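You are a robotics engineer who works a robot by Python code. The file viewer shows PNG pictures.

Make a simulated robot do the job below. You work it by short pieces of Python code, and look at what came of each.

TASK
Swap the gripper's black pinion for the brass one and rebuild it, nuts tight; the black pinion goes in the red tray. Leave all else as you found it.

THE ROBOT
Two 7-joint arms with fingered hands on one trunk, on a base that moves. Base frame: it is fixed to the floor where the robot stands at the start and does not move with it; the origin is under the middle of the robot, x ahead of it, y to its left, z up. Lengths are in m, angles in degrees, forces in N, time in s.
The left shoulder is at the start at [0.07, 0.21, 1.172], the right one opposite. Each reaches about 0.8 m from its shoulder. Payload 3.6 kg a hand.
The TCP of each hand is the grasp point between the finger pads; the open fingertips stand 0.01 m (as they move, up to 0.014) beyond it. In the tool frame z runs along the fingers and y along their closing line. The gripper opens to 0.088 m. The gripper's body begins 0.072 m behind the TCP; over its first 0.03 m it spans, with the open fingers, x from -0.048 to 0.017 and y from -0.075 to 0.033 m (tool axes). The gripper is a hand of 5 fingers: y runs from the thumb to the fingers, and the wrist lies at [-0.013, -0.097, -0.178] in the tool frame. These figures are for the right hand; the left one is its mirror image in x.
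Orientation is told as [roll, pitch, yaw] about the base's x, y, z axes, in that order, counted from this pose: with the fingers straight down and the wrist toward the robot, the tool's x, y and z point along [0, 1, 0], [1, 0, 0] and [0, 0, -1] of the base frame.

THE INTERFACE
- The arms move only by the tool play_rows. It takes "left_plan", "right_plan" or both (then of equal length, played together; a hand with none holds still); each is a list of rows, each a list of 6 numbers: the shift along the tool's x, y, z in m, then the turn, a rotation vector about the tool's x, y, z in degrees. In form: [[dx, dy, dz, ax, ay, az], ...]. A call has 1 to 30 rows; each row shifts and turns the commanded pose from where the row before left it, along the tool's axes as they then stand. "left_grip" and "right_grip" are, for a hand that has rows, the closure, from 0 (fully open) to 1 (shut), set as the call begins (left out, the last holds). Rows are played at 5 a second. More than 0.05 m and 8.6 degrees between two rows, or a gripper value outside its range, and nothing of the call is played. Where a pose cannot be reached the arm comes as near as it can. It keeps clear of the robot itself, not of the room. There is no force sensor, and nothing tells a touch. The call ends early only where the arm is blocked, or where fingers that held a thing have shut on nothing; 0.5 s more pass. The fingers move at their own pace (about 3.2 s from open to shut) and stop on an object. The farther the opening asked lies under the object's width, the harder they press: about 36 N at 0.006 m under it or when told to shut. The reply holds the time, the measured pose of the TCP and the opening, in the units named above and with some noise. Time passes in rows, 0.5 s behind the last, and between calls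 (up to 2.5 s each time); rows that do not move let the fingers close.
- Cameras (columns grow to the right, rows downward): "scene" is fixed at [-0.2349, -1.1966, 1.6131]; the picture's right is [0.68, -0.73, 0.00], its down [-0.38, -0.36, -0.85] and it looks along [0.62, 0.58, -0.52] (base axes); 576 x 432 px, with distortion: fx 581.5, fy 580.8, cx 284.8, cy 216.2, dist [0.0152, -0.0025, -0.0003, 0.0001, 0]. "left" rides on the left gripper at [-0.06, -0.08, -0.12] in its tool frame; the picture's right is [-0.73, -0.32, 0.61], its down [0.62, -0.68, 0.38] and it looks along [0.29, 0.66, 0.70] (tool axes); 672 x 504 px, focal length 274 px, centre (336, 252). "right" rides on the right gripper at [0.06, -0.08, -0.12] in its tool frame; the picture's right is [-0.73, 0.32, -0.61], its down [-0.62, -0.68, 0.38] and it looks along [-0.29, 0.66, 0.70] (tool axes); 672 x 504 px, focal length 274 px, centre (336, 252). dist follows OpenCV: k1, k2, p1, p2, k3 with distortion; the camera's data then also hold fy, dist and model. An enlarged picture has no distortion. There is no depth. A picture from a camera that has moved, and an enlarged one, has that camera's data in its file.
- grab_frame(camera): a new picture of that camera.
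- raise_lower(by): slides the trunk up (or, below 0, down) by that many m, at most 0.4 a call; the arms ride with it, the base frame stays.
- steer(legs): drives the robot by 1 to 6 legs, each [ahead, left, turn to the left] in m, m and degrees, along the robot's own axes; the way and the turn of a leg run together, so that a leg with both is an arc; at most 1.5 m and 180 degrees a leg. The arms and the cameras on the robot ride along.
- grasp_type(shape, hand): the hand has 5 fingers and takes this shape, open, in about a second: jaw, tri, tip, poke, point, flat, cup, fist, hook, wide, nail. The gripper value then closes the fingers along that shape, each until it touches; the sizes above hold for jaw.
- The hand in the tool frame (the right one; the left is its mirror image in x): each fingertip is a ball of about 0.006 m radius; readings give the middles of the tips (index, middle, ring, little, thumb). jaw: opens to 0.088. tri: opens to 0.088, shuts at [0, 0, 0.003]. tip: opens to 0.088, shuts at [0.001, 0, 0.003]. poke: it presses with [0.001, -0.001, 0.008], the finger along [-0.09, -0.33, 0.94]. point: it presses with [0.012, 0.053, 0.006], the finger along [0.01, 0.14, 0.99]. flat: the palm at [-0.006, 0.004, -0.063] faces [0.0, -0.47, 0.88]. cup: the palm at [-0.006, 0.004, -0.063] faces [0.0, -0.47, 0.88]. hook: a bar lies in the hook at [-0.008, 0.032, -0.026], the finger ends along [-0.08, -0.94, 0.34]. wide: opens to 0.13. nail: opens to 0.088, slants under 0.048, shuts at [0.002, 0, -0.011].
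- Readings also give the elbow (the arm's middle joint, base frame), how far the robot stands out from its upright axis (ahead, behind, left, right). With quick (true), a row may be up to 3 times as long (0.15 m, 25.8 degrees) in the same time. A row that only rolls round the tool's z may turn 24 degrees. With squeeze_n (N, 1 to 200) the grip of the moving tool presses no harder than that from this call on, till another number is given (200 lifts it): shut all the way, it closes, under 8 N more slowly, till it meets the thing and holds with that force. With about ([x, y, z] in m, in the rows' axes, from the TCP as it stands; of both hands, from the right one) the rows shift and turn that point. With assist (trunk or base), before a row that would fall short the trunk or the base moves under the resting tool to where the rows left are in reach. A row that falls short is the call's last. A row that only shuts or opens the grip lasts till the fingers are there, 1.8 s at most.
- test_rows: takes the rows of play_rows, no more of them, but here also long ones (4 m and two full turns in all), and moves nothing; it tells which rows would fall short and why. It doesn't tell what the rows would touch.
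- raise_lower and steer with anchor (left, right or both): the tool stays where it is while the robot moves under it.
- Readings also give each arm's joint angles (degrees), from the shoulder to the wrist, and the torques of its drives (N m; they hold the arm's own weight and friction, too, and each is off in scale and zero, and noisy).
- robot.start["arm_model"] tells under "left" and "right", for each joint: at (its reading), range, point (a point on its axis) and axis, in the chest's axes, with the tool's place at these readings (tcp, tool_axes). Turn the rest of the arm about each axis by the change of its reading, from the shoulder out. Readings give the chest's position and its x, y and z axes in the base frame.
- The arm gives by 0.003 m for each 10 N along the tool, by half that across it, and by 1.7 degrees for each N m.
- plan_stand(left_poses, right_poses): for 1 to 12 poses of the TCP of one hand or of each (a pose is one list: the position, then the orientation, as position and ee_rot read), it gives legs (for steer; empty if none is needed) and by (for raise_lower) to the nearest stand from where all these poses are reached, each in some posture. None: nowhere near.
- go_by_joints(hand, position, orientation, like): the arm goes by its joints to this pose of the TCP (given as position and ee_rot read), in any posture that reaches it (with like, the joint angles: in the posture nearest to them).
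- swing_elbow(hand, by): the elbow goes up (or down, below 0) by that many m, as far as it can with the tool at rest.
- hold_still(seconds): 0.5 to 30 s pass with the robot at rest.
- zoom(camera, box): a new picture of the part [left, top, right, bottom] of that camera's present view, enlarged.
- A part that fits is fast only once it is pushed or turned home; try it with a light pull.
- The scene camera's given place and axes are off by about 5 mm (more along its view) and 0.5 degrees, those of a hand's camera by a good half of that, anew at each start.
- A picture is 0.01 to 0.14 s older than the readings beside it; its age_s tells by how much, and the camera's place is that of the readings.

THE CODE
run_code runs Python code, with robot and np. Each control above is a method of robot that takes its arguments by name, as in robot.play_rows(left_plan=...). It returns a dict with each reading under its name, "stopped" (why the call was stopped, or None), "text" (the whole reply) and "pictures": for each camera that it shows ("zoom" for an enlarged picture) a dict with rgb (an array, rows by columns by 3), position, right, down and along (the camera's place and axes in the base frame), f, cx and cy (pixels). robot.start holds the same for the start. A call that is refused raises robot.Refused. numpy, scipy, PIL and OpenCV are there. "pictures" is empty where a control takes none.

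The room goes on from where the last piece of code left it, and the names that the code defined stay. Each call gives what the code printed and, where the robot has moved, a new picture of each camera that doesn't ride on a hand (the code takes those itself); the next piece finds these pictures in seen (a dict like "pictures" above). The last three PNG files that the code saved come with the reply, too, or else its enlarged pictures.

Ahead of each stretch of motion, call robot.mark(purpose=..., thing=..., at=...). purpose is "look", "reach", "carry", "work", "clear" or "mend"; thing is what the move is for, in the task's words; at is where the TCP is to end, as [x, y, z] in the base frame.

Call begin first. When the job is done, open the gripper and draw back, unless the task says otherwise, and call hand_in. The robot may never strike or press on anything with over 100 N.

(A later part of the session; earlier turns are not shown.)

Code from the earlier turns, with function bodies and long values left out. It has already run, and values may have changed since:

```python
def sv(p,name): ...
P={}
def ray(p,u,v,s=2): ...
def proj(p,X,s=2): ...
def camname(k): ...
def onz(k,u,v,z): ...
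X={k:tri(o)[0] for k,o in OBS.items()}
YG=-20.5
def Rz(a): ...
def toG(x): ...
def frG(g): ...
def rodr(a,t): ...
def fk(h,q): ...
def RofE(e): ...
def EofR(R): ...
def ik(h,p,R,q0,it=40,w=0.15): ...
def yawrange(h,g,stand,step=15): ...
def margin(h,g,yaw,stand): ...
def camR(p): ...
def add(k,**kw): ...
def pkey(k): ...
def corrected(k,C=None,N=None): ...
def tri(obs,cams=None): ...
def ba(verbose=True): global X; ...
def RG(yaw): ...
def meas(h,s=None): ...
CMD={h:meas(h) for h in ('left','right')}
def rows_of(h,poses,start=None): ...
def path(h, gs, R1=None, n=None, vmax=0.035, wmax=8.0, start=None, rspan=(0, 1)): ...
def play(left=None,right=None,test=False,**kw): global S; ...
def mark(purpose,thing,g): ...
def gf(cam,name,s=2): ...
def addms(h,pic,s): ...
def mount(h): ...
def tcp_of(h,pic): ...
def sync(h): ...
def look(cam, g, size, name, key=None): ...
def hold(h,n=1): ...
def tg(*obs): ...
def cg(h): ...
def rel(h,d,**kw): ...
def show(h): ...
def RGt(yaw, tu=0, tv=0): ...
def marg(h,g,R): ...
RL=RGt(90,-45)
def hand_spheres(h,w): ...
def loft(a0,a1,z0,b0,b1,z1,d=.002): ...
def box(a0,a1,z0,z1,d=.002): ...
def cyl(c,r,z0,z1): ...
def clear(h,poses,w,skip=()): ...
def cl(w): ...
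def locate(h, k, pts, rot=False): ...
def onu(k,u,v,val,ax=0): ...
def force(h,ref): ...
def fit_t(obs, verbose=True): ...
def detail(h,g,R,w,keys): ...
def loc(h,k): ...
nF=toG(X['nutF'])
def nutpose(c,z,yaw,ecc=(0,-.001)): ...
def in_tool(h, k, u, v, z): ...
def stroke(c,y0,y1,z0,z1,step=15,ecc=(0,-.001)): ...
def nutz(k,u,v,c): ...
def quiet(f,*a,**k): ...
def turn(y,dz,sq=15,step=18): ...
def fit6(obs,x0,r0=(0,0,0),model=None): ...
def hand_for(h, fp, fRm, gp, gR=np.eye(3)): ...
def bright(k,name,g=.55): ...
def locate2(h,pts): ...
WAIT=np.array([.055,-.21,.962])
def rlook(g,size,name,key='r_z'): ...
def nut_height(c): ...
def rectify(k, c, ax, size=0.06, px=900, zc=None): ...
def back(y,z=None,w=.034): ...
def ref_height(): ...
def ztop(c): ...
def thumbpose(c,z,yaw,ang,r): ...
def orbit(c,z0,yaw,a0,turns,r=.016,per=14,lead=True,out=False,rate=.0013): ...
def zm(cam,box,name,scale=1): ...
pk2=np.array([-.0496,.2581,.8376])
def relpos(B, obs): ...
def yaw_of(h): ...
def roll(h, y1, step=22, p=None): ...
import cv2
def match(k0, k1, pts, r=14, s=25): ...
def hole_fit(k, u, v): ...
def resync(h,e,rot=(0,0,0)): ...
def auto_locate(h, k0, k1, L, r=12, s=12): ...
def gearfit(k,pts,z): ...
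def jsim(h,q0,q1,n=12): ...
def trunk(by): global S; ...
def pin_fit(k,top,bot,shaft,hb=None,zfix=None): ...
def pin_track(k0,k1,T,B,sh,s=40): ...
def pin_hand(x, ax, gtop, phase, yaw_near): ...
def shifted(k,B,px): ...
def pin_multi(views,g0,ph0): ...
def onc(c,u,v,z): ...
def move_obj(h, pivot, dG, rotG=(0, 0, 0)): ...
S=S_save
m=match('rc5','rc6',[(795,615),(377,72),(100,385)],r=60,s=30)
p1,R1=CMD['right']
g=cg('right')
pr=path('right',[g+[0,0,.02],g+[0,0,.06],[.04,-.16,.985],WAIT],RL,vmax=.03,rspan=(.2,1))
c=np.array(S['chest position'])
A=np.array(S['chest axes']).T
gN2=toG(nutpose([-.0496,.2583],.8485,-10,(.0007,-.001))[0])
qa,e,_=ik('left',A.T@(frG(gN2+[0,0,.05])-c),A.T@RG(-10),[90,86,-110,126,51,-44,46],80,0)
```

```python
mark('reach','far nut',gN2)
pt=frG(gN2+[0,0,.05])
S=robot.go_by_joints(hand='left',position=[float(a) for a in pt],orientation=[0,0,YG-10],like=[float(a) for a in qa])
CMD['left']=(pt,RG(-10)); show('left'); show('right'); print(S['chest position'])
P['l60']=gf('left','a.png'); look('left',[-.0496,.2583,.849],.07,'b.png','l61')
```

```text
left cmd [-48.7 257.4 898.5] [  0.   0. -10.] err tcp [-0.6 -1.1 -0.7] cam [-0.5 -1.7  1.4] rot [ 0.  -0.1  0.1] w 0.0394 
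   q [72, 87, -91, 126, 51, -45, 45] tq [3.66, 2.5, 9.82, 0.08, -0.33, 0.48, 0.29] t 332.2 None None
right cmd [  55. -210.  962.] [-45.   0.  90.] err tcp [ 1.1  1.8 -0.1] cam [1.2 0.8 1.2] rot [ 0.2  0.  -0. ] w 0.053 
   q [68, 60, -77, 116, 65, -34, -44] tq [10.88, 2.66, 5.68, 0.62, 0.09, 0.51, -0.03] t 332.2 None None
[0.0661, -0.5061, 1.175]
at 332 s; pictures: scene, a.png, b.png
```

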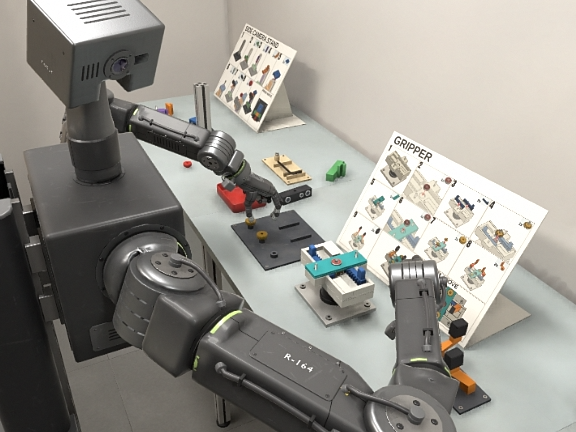

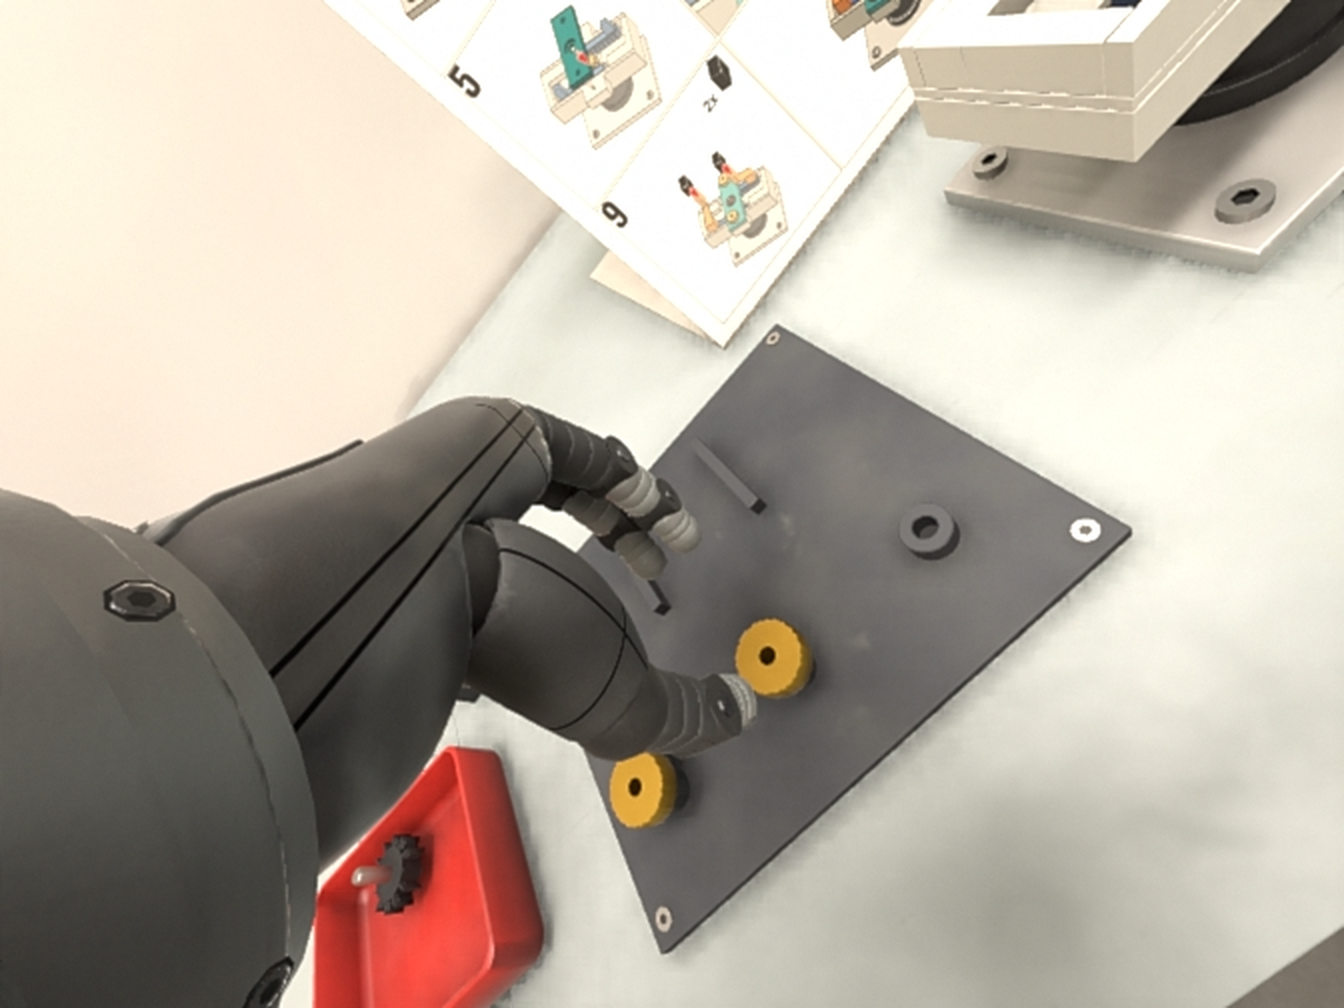

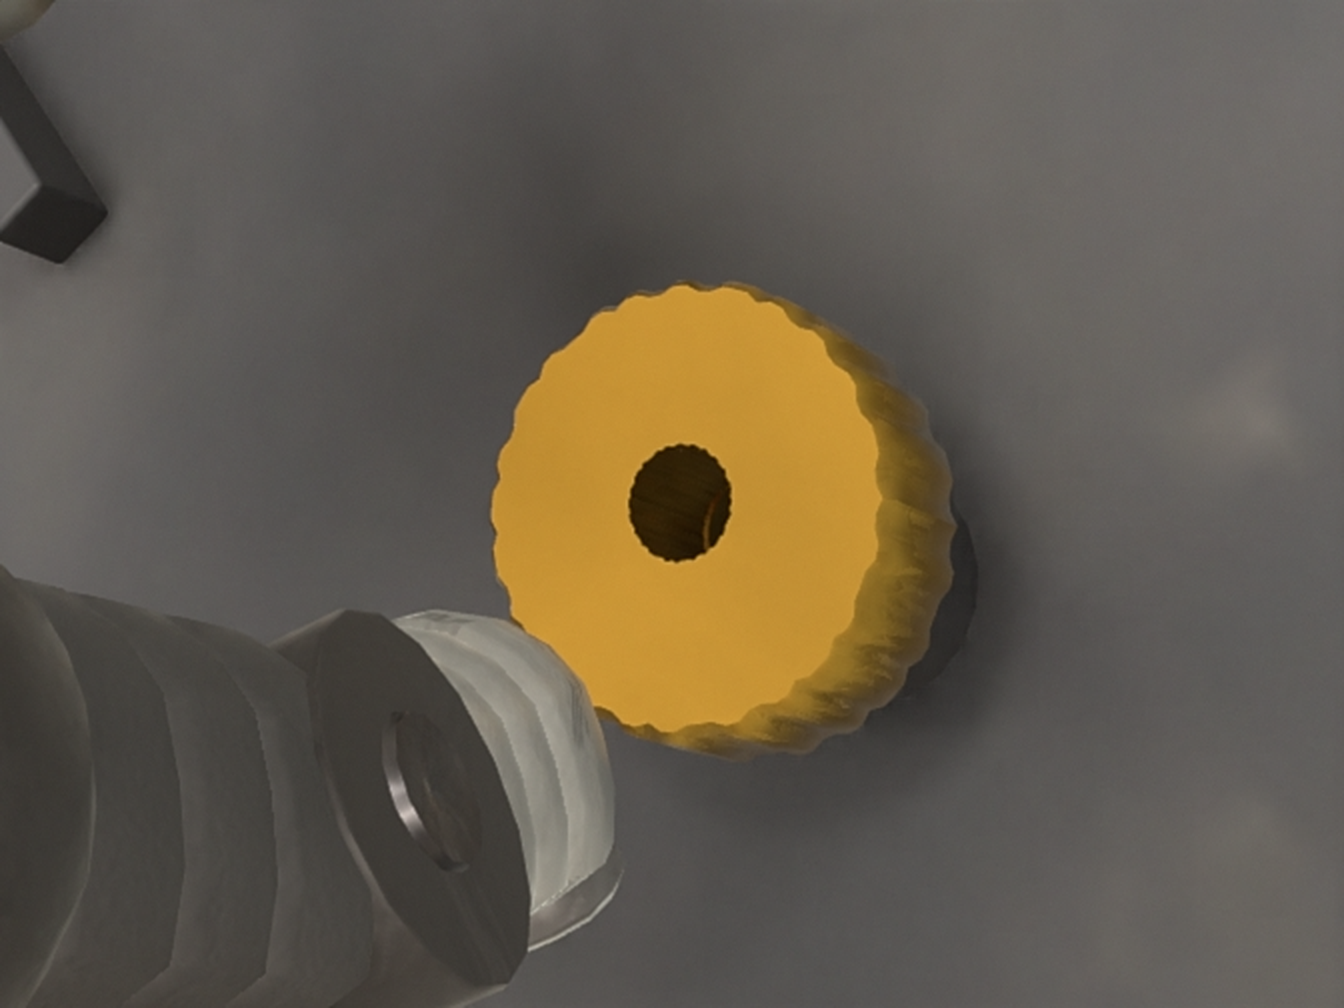

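```python
LL60=[('mat_nl',663,918),('mat_nr',1085,529),('mat_fr',772,338),('b_nl',1245,197),('h_nl',1130,42),('h_fl',899,49)]
eL=locate('left','l60',[(X[n],u,v) for n,u,v in LL60]); resync('left',eL)
n2=onu('l61',680,503,.8492,2); n1=onu('l60',634,787,.8492,2); print(n2,n1)
NECC=(.0004,-.0005)
pN=nutpose(n2,.8478,-10,NECC); g=toG(pN[0])
play(left=path('left',[g+[0,0,.02],g],n=6),left_grip=cl(.033))
P['lg0']=zm('left',[290,265,402,349],'a.png',2)
def hole_find(k,u=597,v=515):
    im=P[k]['rgb'].astype(np.float32); r=cv2.GaussianBlur(im[...,0],(0,0),1)
    t=np.zeros((101,101),np.float32)+1; cv2.ellipse(t,(50,50),(27,36),20,0,360,0,-1)
    x0,y0=int(u/2)-110,int(v/2)-110; m=cv2.matchTemplate(r[y0:y0+221,x0:x0+221],t,cv2.TM_CCOEFF_NORMED); _,sc,_,(i,j)=cv2.minMaxLoc(m)
    return hole_fit(k,2*(x0+i+50)+1,2*(y0+j+50)+1)
s=hole_find('lg0')
```

```text
seen err [ 0.2 -1.2  0.9] res [0.41 0.21 0.45 0.15 0.47 0.95]
[-0.0495  0.2581  0.8492] [-0.0489  0.3289  0.8492]
left cmd [-49.1 257.7 847.8] [  0.   0. -10.] err tcp [-0.3  0.4 -1. ] cam [-0.4 -0.7 -1.5] rot [-0.  -0.1  0. ] w 0.0329 
   q [66, 83, -95, 122, 40, -39, 52] tq [7.62, 3.31, 7.37, 0.25, -0.37, 0.52, 0.25] t 334.0 None [10.0, -50.0]
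lg0 centre [ 0.74 -0.19] axis lean [-0.1 -0.1] r 3.28 px [588.5 513. ]
at 334 s; pictures: scene, a.png
```

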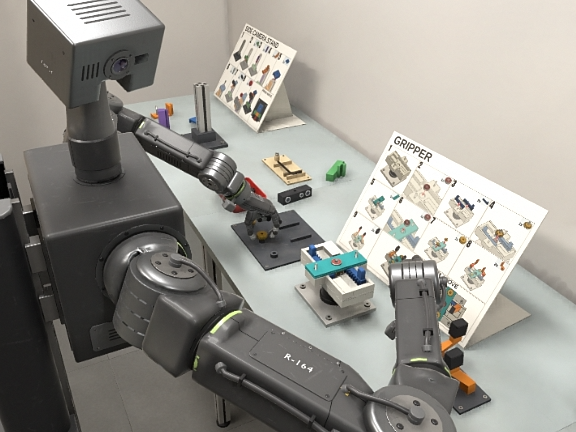

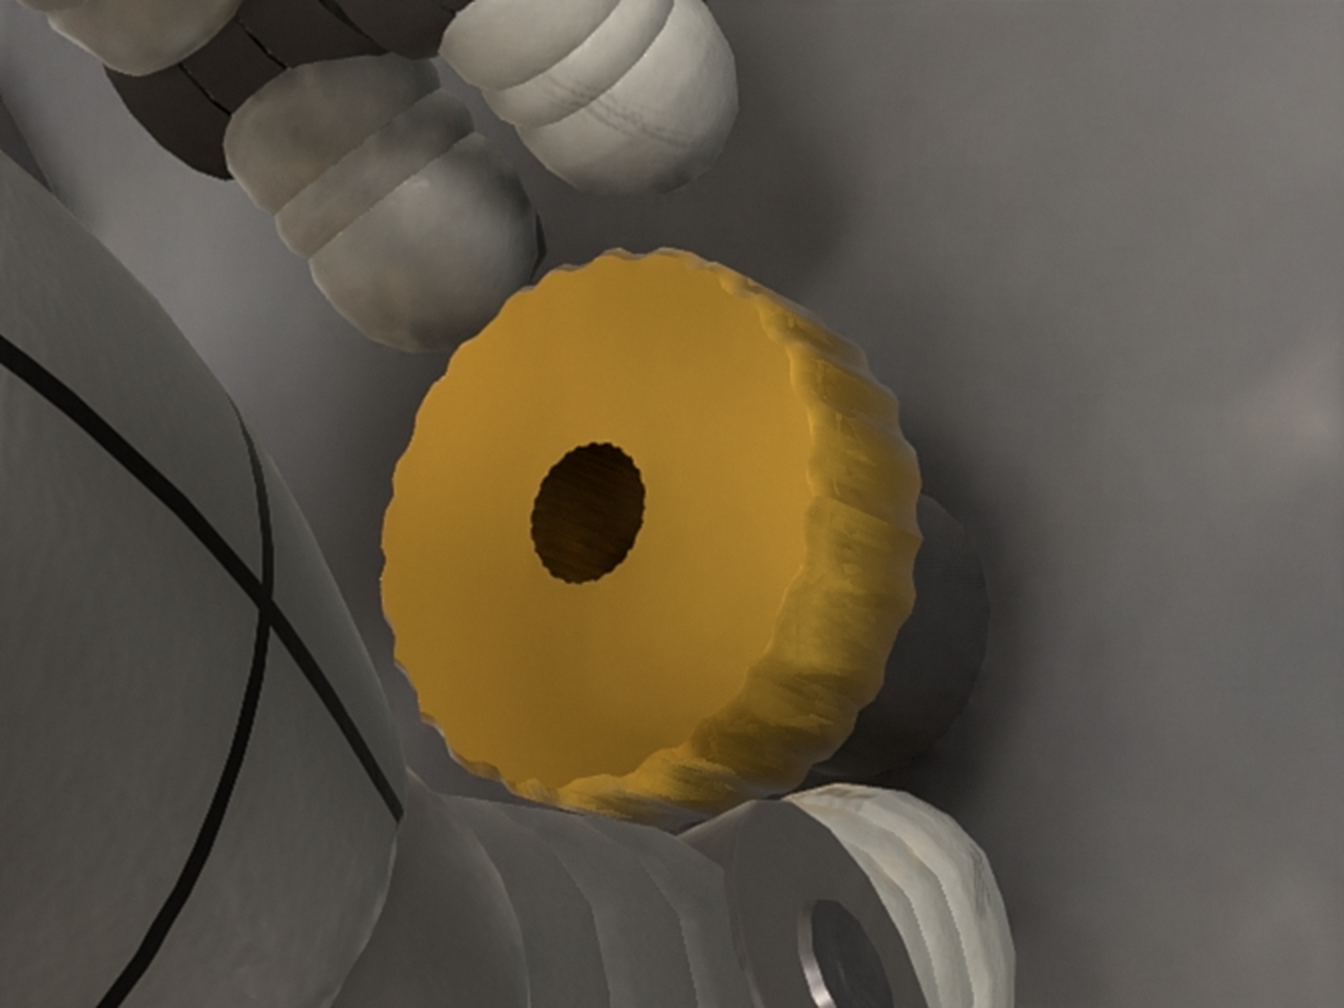

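```python
p,R=CMD['left']
play(left=[(p+[0,0,.0005],R)]*6,left_grip=1.0,squeeze_n=5); print(S['left_fingertips'])
P['lg1']=zm('left',[290,265,402,349],'a.png',2); s=hole_find('lg1'); look('scene',pk2+[0,0,.012],.2,'c.png')
```

```text
left cmd [-49.1 257.7 848.3] [  0.   0. -10.] err tcp [ 0.1  0.6 -1.1] cam [ 0.1 -0.5 -1.7] rot [-0.  -0.1  0. ] w 0.0192 
   q [66, 83, -95, 122, 41, -39, 52] tq [8.3, 3.61, 7.78, 0.75, -0.4, 0.57, 0.25] t 336.1 None [10.0, -50.0]
[[-0.0075, 0.0138, 0.0038], [0.0068, 0.0157, 0.0029], [0.0212, -0.0068, -0.0529], [0.0313, -0.006, -0.0583], [0.0, -0.0166, 0.003]]
lg1 centre [ 0.78 -0.04] axis lean [-0.4 -0.9] r 3.28 px [586.6 511.1]
at 336 s; pictures: scene, a.png, c.png
```

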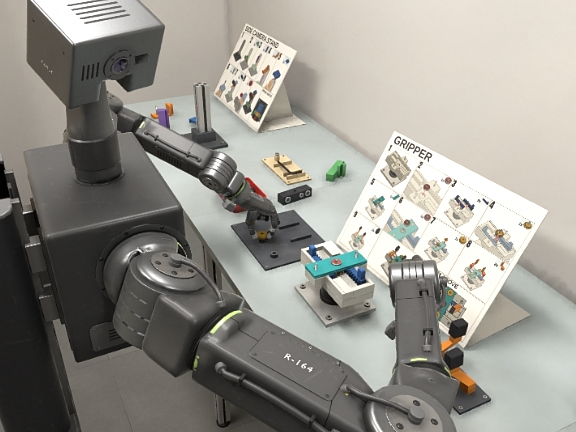

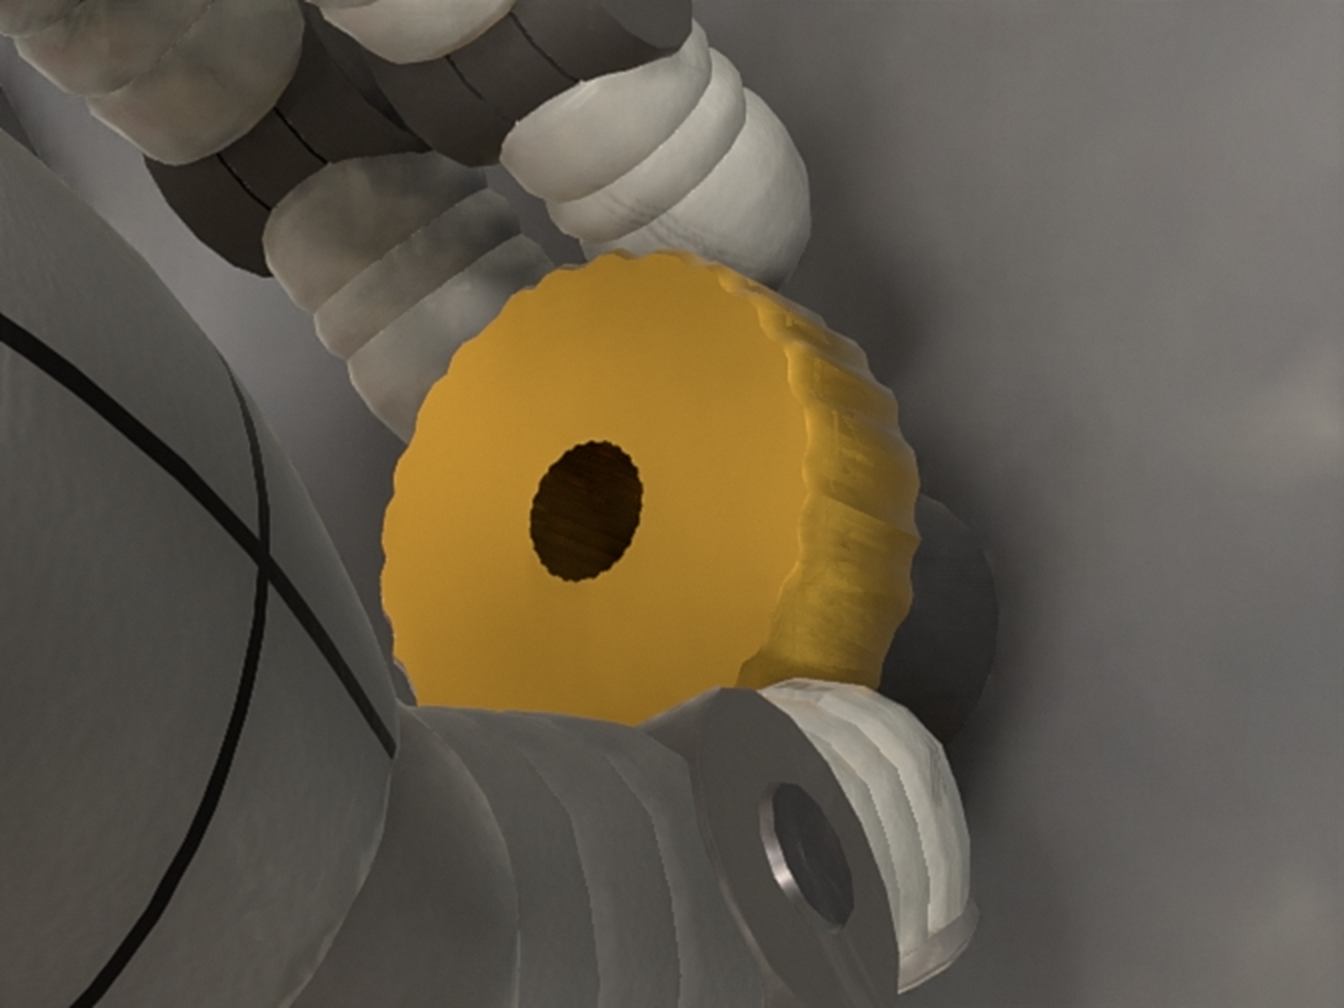

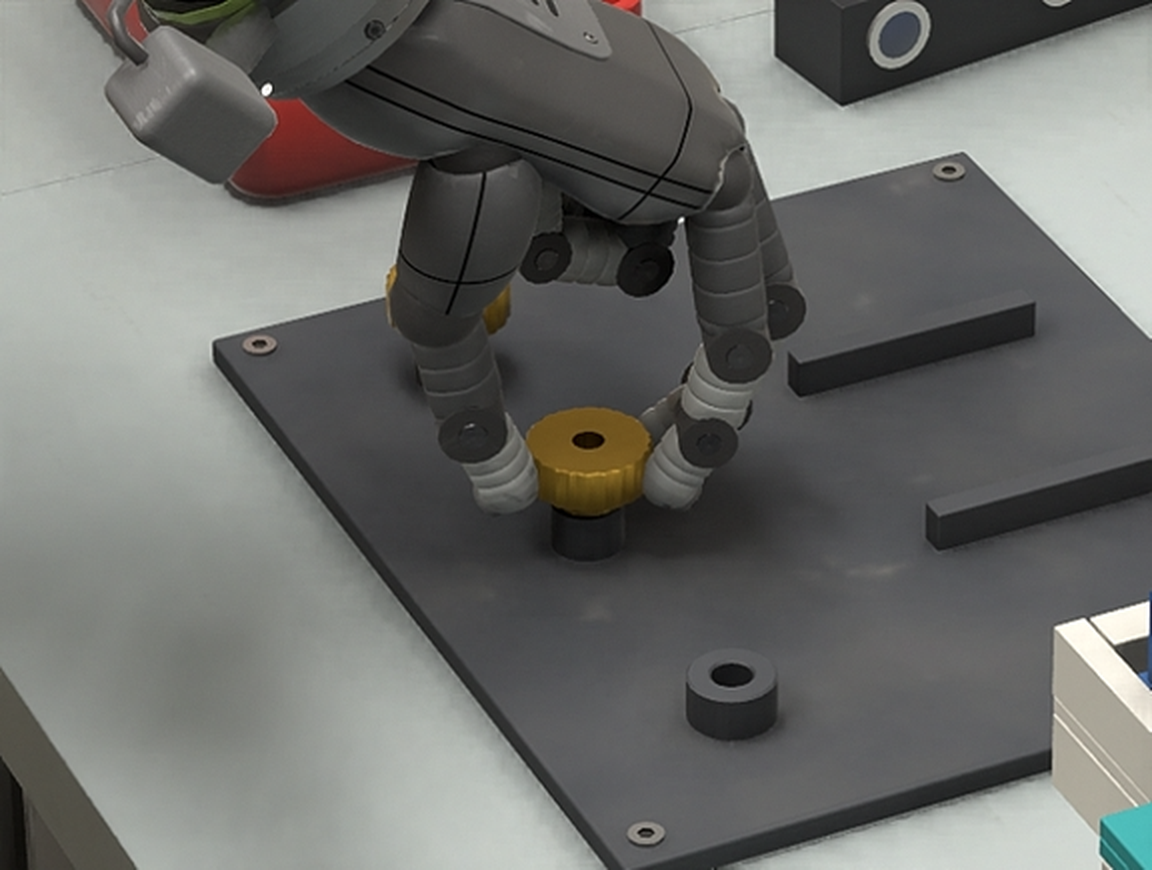

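```python
gF=toG(nutpose(nF,.948,60,(.0008,-.0004))[0]); g=cg('left'); mark('carry','far nut',gF-[0,0,.014])
pl=[(frG(g+[0,0,d]),CMD['left'][1]) for d in (.002,.008)]
pl+=path('left',[g+[0,0,.075],[.0,.13,.975],gF+[0,.012,.028],gF],RG(60),vmax=.03,rspan=(.15,.95),start=pl[-1]); print(len(pl))
clear('left',pl,.02,skip=('nutN','nutF','fL','fR'))
r=play(left=pl+[(pl[-1][0]-[0,0,.018],RG(60))],test=True)
if 'every row' in r['text']:
    play(left=pl)
    P['lg2']=zm('left',[290,265,402,349],'a.png',2); s=hole_find('lg2'); look('right',np.array([nF[0],nF[1],.934]),.06,'b.png','rg2'); look('scene',np.array([0,0,.915]),.15,'c.png','sg2')
```

```text
16
14:table/middle0 20:table/middle0 31:table/middle0 53:table/middle0 77:table/middle0 96:table/index0 109:house/index0 91:house/thumb0 73:house/thumb0 60:house/thumb0 47:tenons/thumb0 45:tenons/thumb0 50:cover/thumb0 42:cover/thumb0 31:cover/thumb0 21:cover/thumb0
17 every row is in reach
left fingertips at the last pose, as now bent (base frame): [[0.606, -0.63, 0.925], [0.598, -0.617, 0.926], [0.572, -0.621, 0.982], [0.566, -0.613, 0.987], [0.577, -0.644, 0.926]]
left cmd [ 49.   -1.7 948. ] [ 0.  0. 60.] err tcp [-0.3 -1.3 -0.4] cam [-0.7 -1.2 -0.5] rot [ 0.2  0.2 -0. ] w 0.0186 
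   q [116, 2, -133, 90, 93, -79, 139] tq [19.94, 2.21, 5.73, -3.6, -0.48, -0.4, 0.3] t 340.7 None [100.0, -30.0]
lg2 centre [0.79 0.12] axis lean [-0.4 -1.3] r 3.3 px [585.  508.7]
at 341 s; pictures: scene, a.png, b.png, c.png
```

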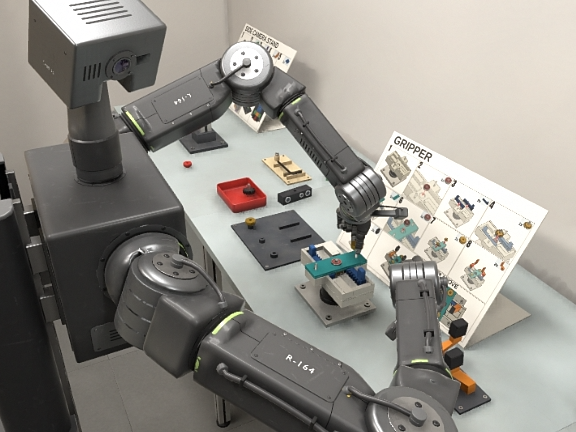

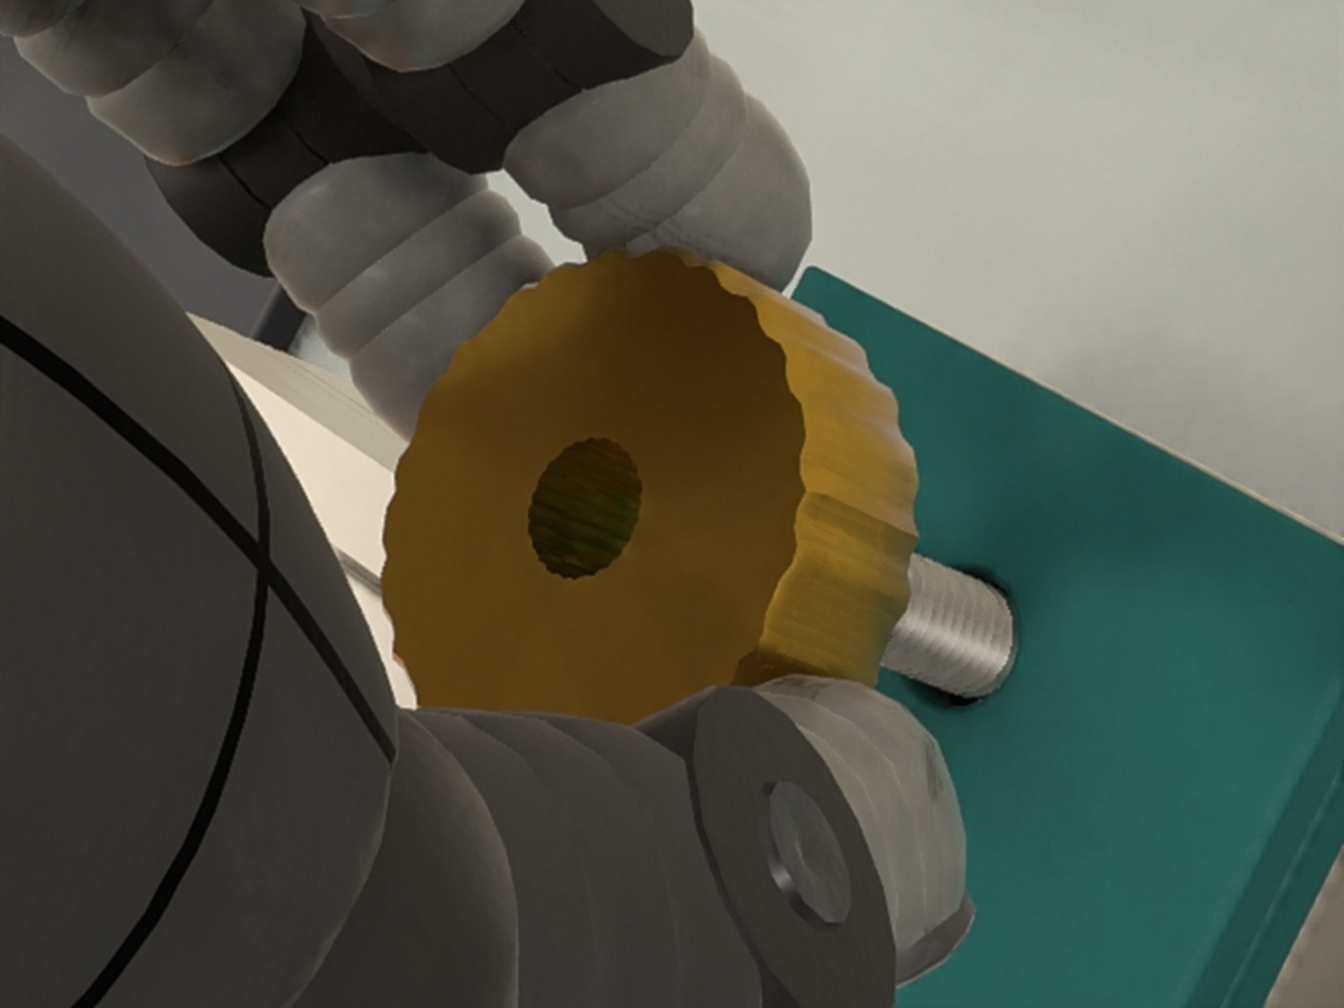

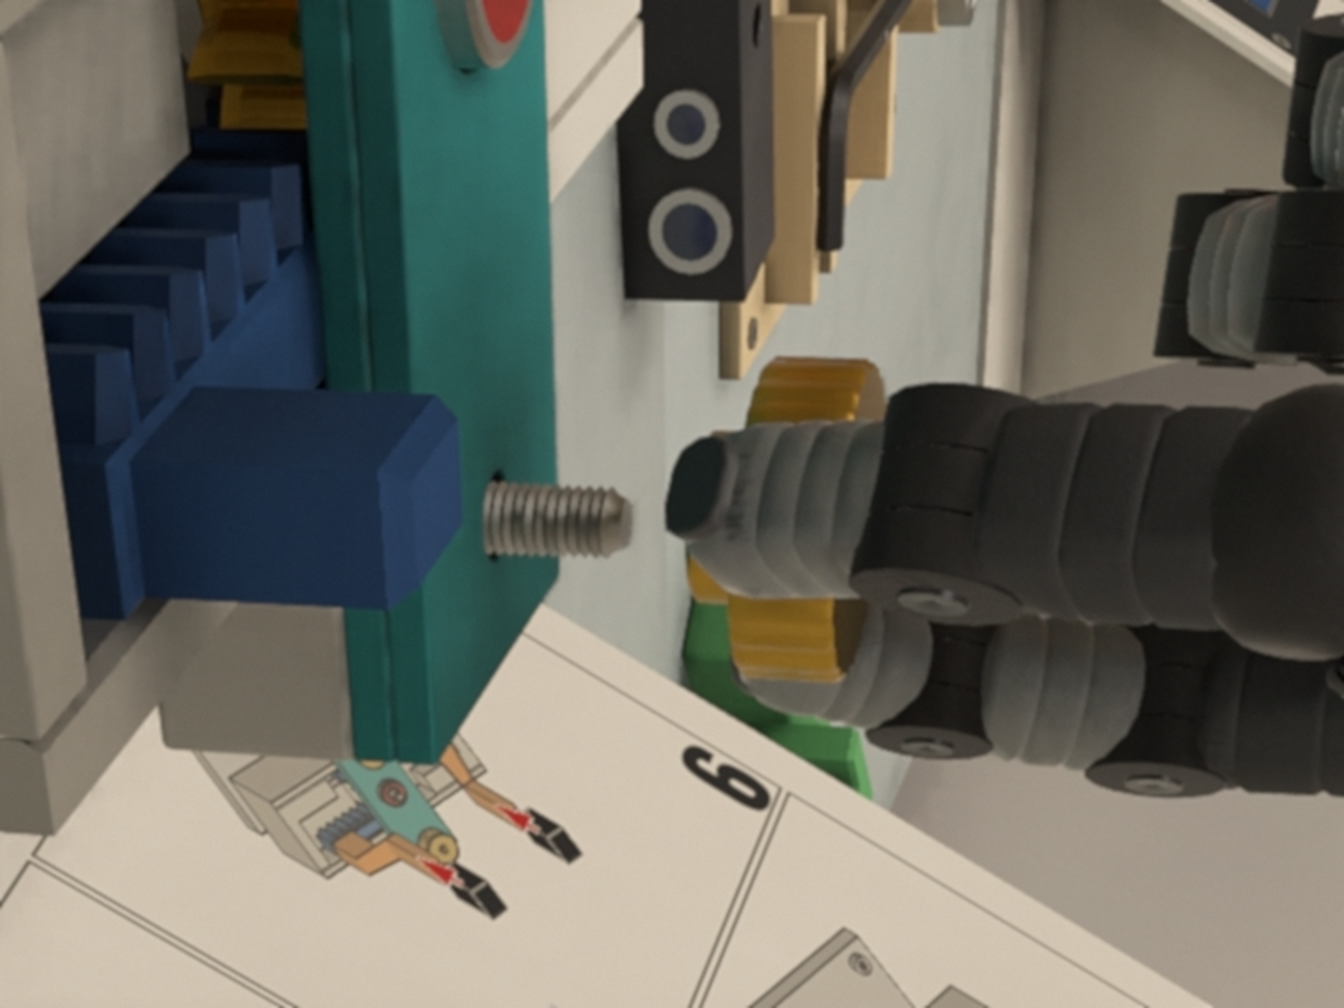

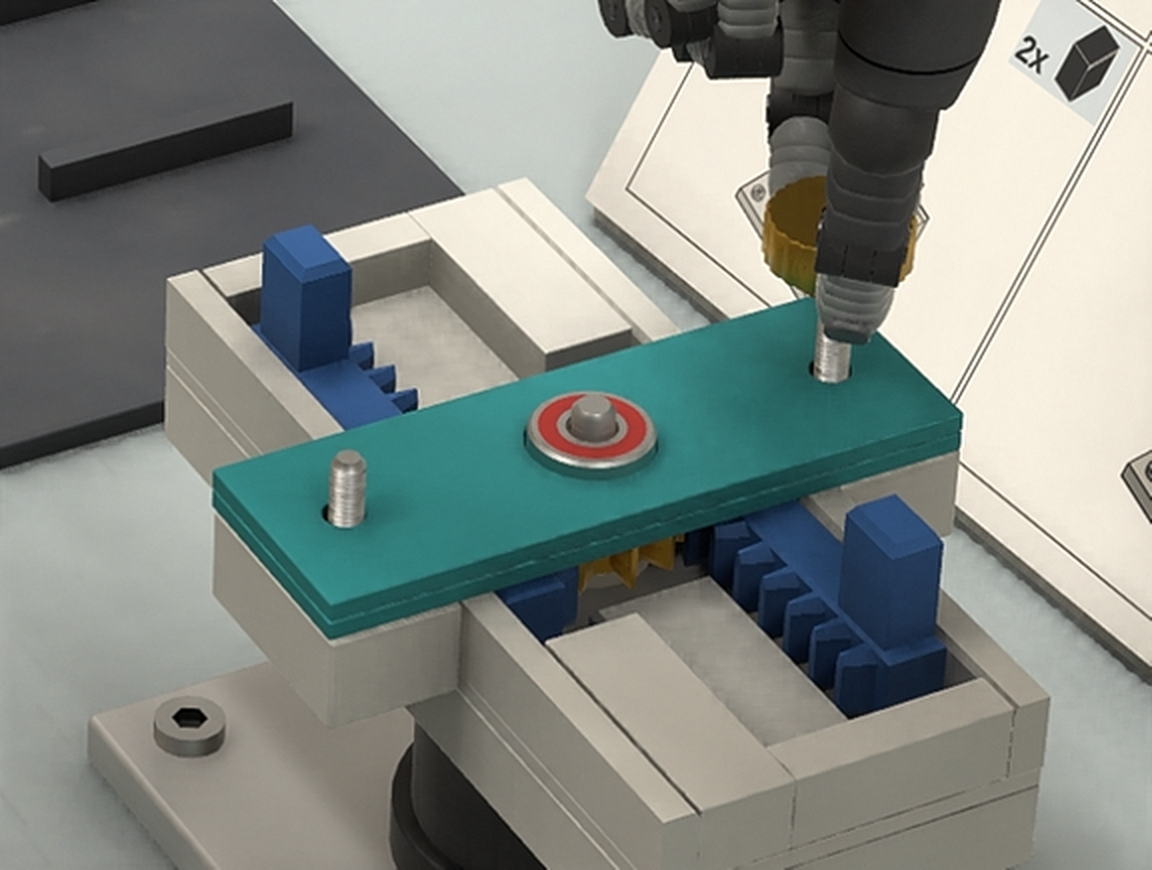

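```python
sbF=np.array([.0482,-.0017,.9165])
r=relpos(sbF,[('lg2',(585,508.7),(971,637)),('rg2',(857,521),(496,517)),('sg2',(840.5,213),(831,371))])
for px,z in (((585,508.7),-.002),((971,637),-.002+r[2])): print(np.round(in_tool('left','lg2',*px,z)*1000,2))
print('check on the lifted near nut', [np.round(in_tool('left','ln1',*px,z)*1000,2) for px,z in (((596.3,519.3),-.0011),((1024,684),.0356))])
```

```text
rel [-0.98  0.21 32.89] res [0.31 0.28 0.29]
[ 0.51 -0.27 -2.  ]
[-0.84  0.08 30.89]
check on the lifted near nut [array([ 0.65, -0.52, -1.1 ]), array([-0.53, -1.55, 35.6 ])]
at 341 s; pictures: none, as the robot has not moved
```

```python
g=cg('left')+[.00085,0,0]
play(left=[(frG(g-np.array([0,0,d])),CMD['left'][1]) for d in (.002,.005,.008,.011,.0135,.015)])
P['lg3']=zm('left',[290,265,402,349],'a.png',2); s=hole_find('lg3'); look('right',np.array([nF[0],nF[1],.934]),.06,'b.png','rg3')
```

```text
left cmd [ 49.8  -1.7 933. ] [ 0.  0. 60.] err tcp [0.8 1.6 0.4] cam [-0.5 -0.1  1. ] rot [ 0.2  0.1 -0.1] w 0.0167 
   q [114, 2, -134, 89, 92, -78, 140] tq [18.59, 0.8, 5.5, -4.19, -0.5, -0.3, 0.3] t 342.1 None [100.0, -30.0]
lg3 centre [ 0.4  -0.48] axis lean [-0.4 -0.2] r 3.29 px [594.8 513.2]
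at 342 s; pictures: scene, a.png, b.png
```

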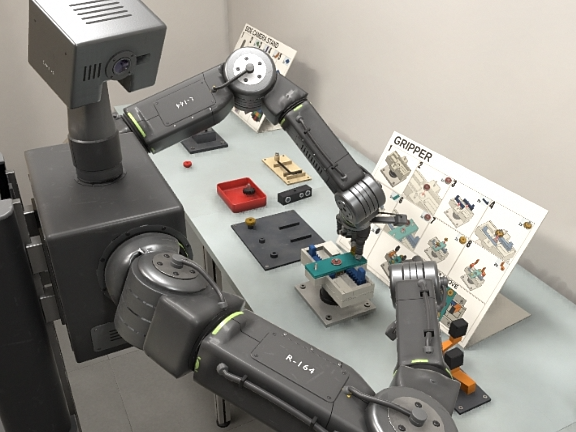

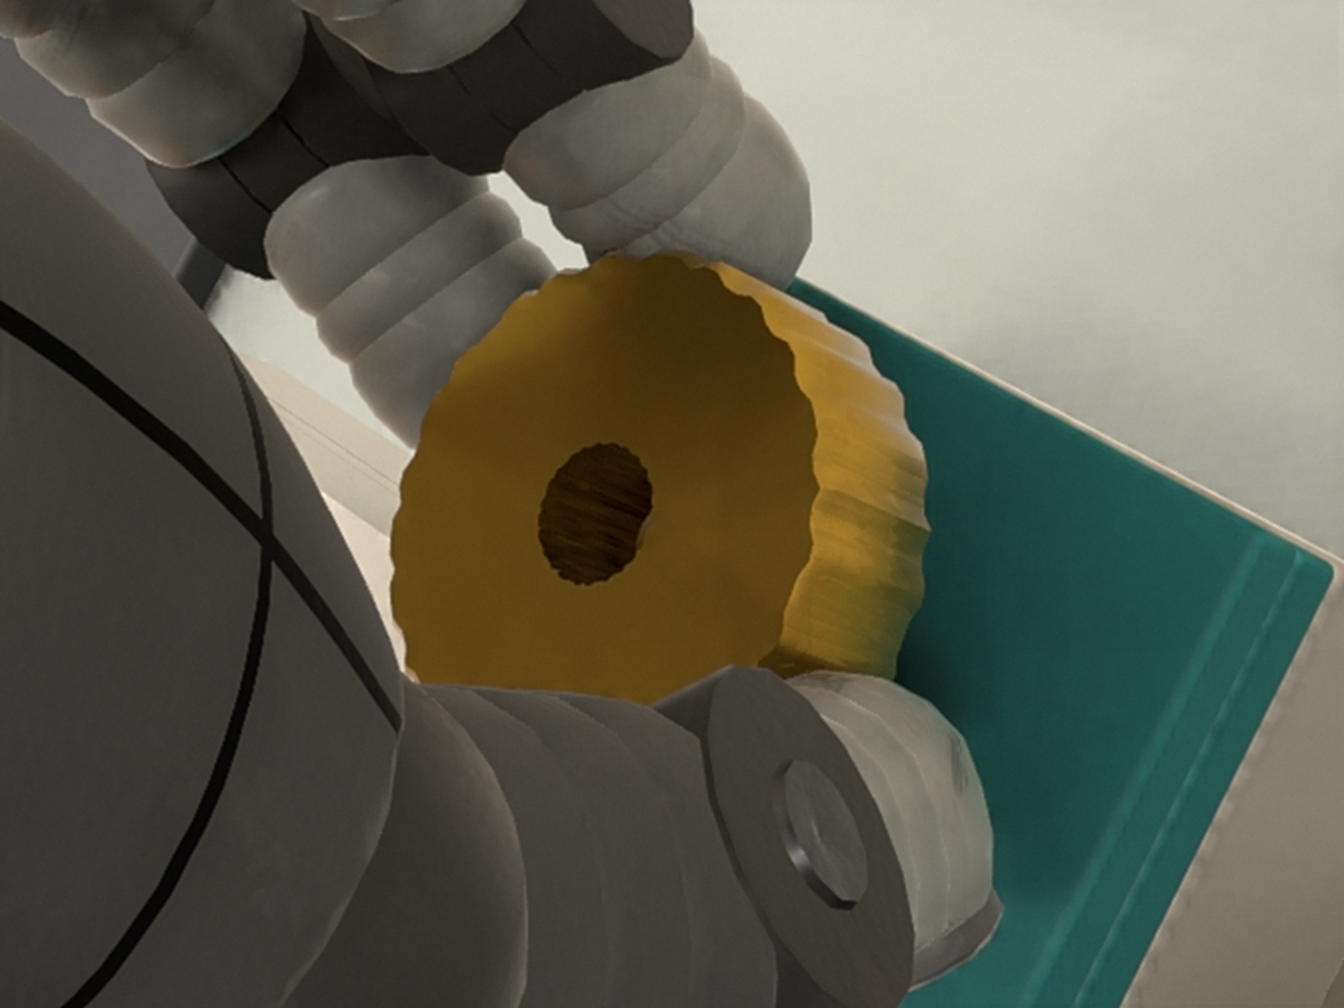

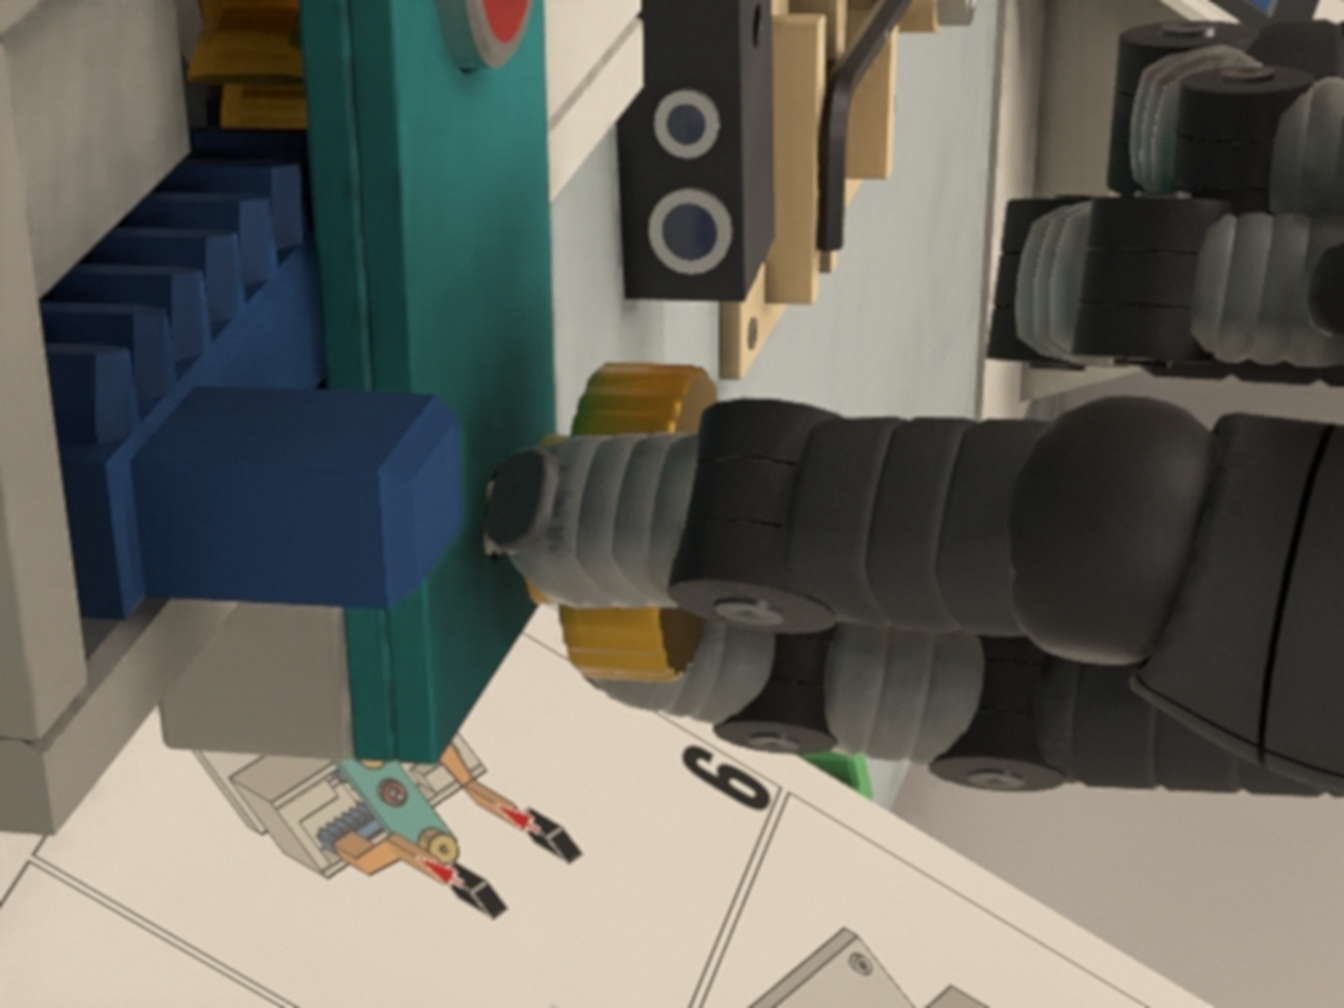

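```python
for kw in ({},{'about':[.003,0,0]}):
    try: print(robot.test_rows(left_plan=[[0,0,0,0,0,20]]*9,**kw)['text'])
    except Exception as ex: print(ex)
ECC=(.0012,-.0007); cF=toG(CMD['left'][0]+CMD['left'][1]@np.array([*ECC,0])); print(cF)
mark('work','far nut',[nF[0],nF[1],.929])
play(left=stroke(cF,60,-125,cF[2],cF[2]-.0005,8.4,ECC))
P['lg4']=zm('left',[290,265,402,349],'a.png',2); s=hole_find('lg4'); look('right',np.array([nF[0],nF[1],.934]),.06,'b.png','rg4')
```

```text
every row is in reach
left fingertips at the last pose, as now bent (base frame): [[0.576, -0.637, 0.928], [0.583, -0.649, 0.929], [0.607, -0.647, 0.986], [0.615, -0.654, 0.99], [0.604, -0.621, 0.929]]
every row is in reach
left fingertips at the last pose, as now bent (base frame): [[0.572, -0.632, 0.928], [0.579, -0.644, 0.929], [0.604, -0.642, 0.986], [0.611, -0.649, 0.99], [0.6, -0.616, 0.929]]
[ 0.0484 -0.0017  0.933 ]
left cmd [ 47.1  -1.6 932.5] [   0.    0. -125.] err tcp [0.7 2.1 0.1] cam [-0.6  1.2 -0.5] rot [-0.   0.2  0. ] w 0.0176 
   q [90, 24, -101, 65, 132, -78, -92] tq [22.44, -0.81, 8.21, -1.82, 0.25, 0.2, 0.16] t 347.6 None [10.0, -60.0]
lg4 centre [ 1.54 -0.29] axis lean [0.3 0. ] r 3.27 px [576.5 524.9]
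at 348 s; pictures: scene, a.png, b.png
```

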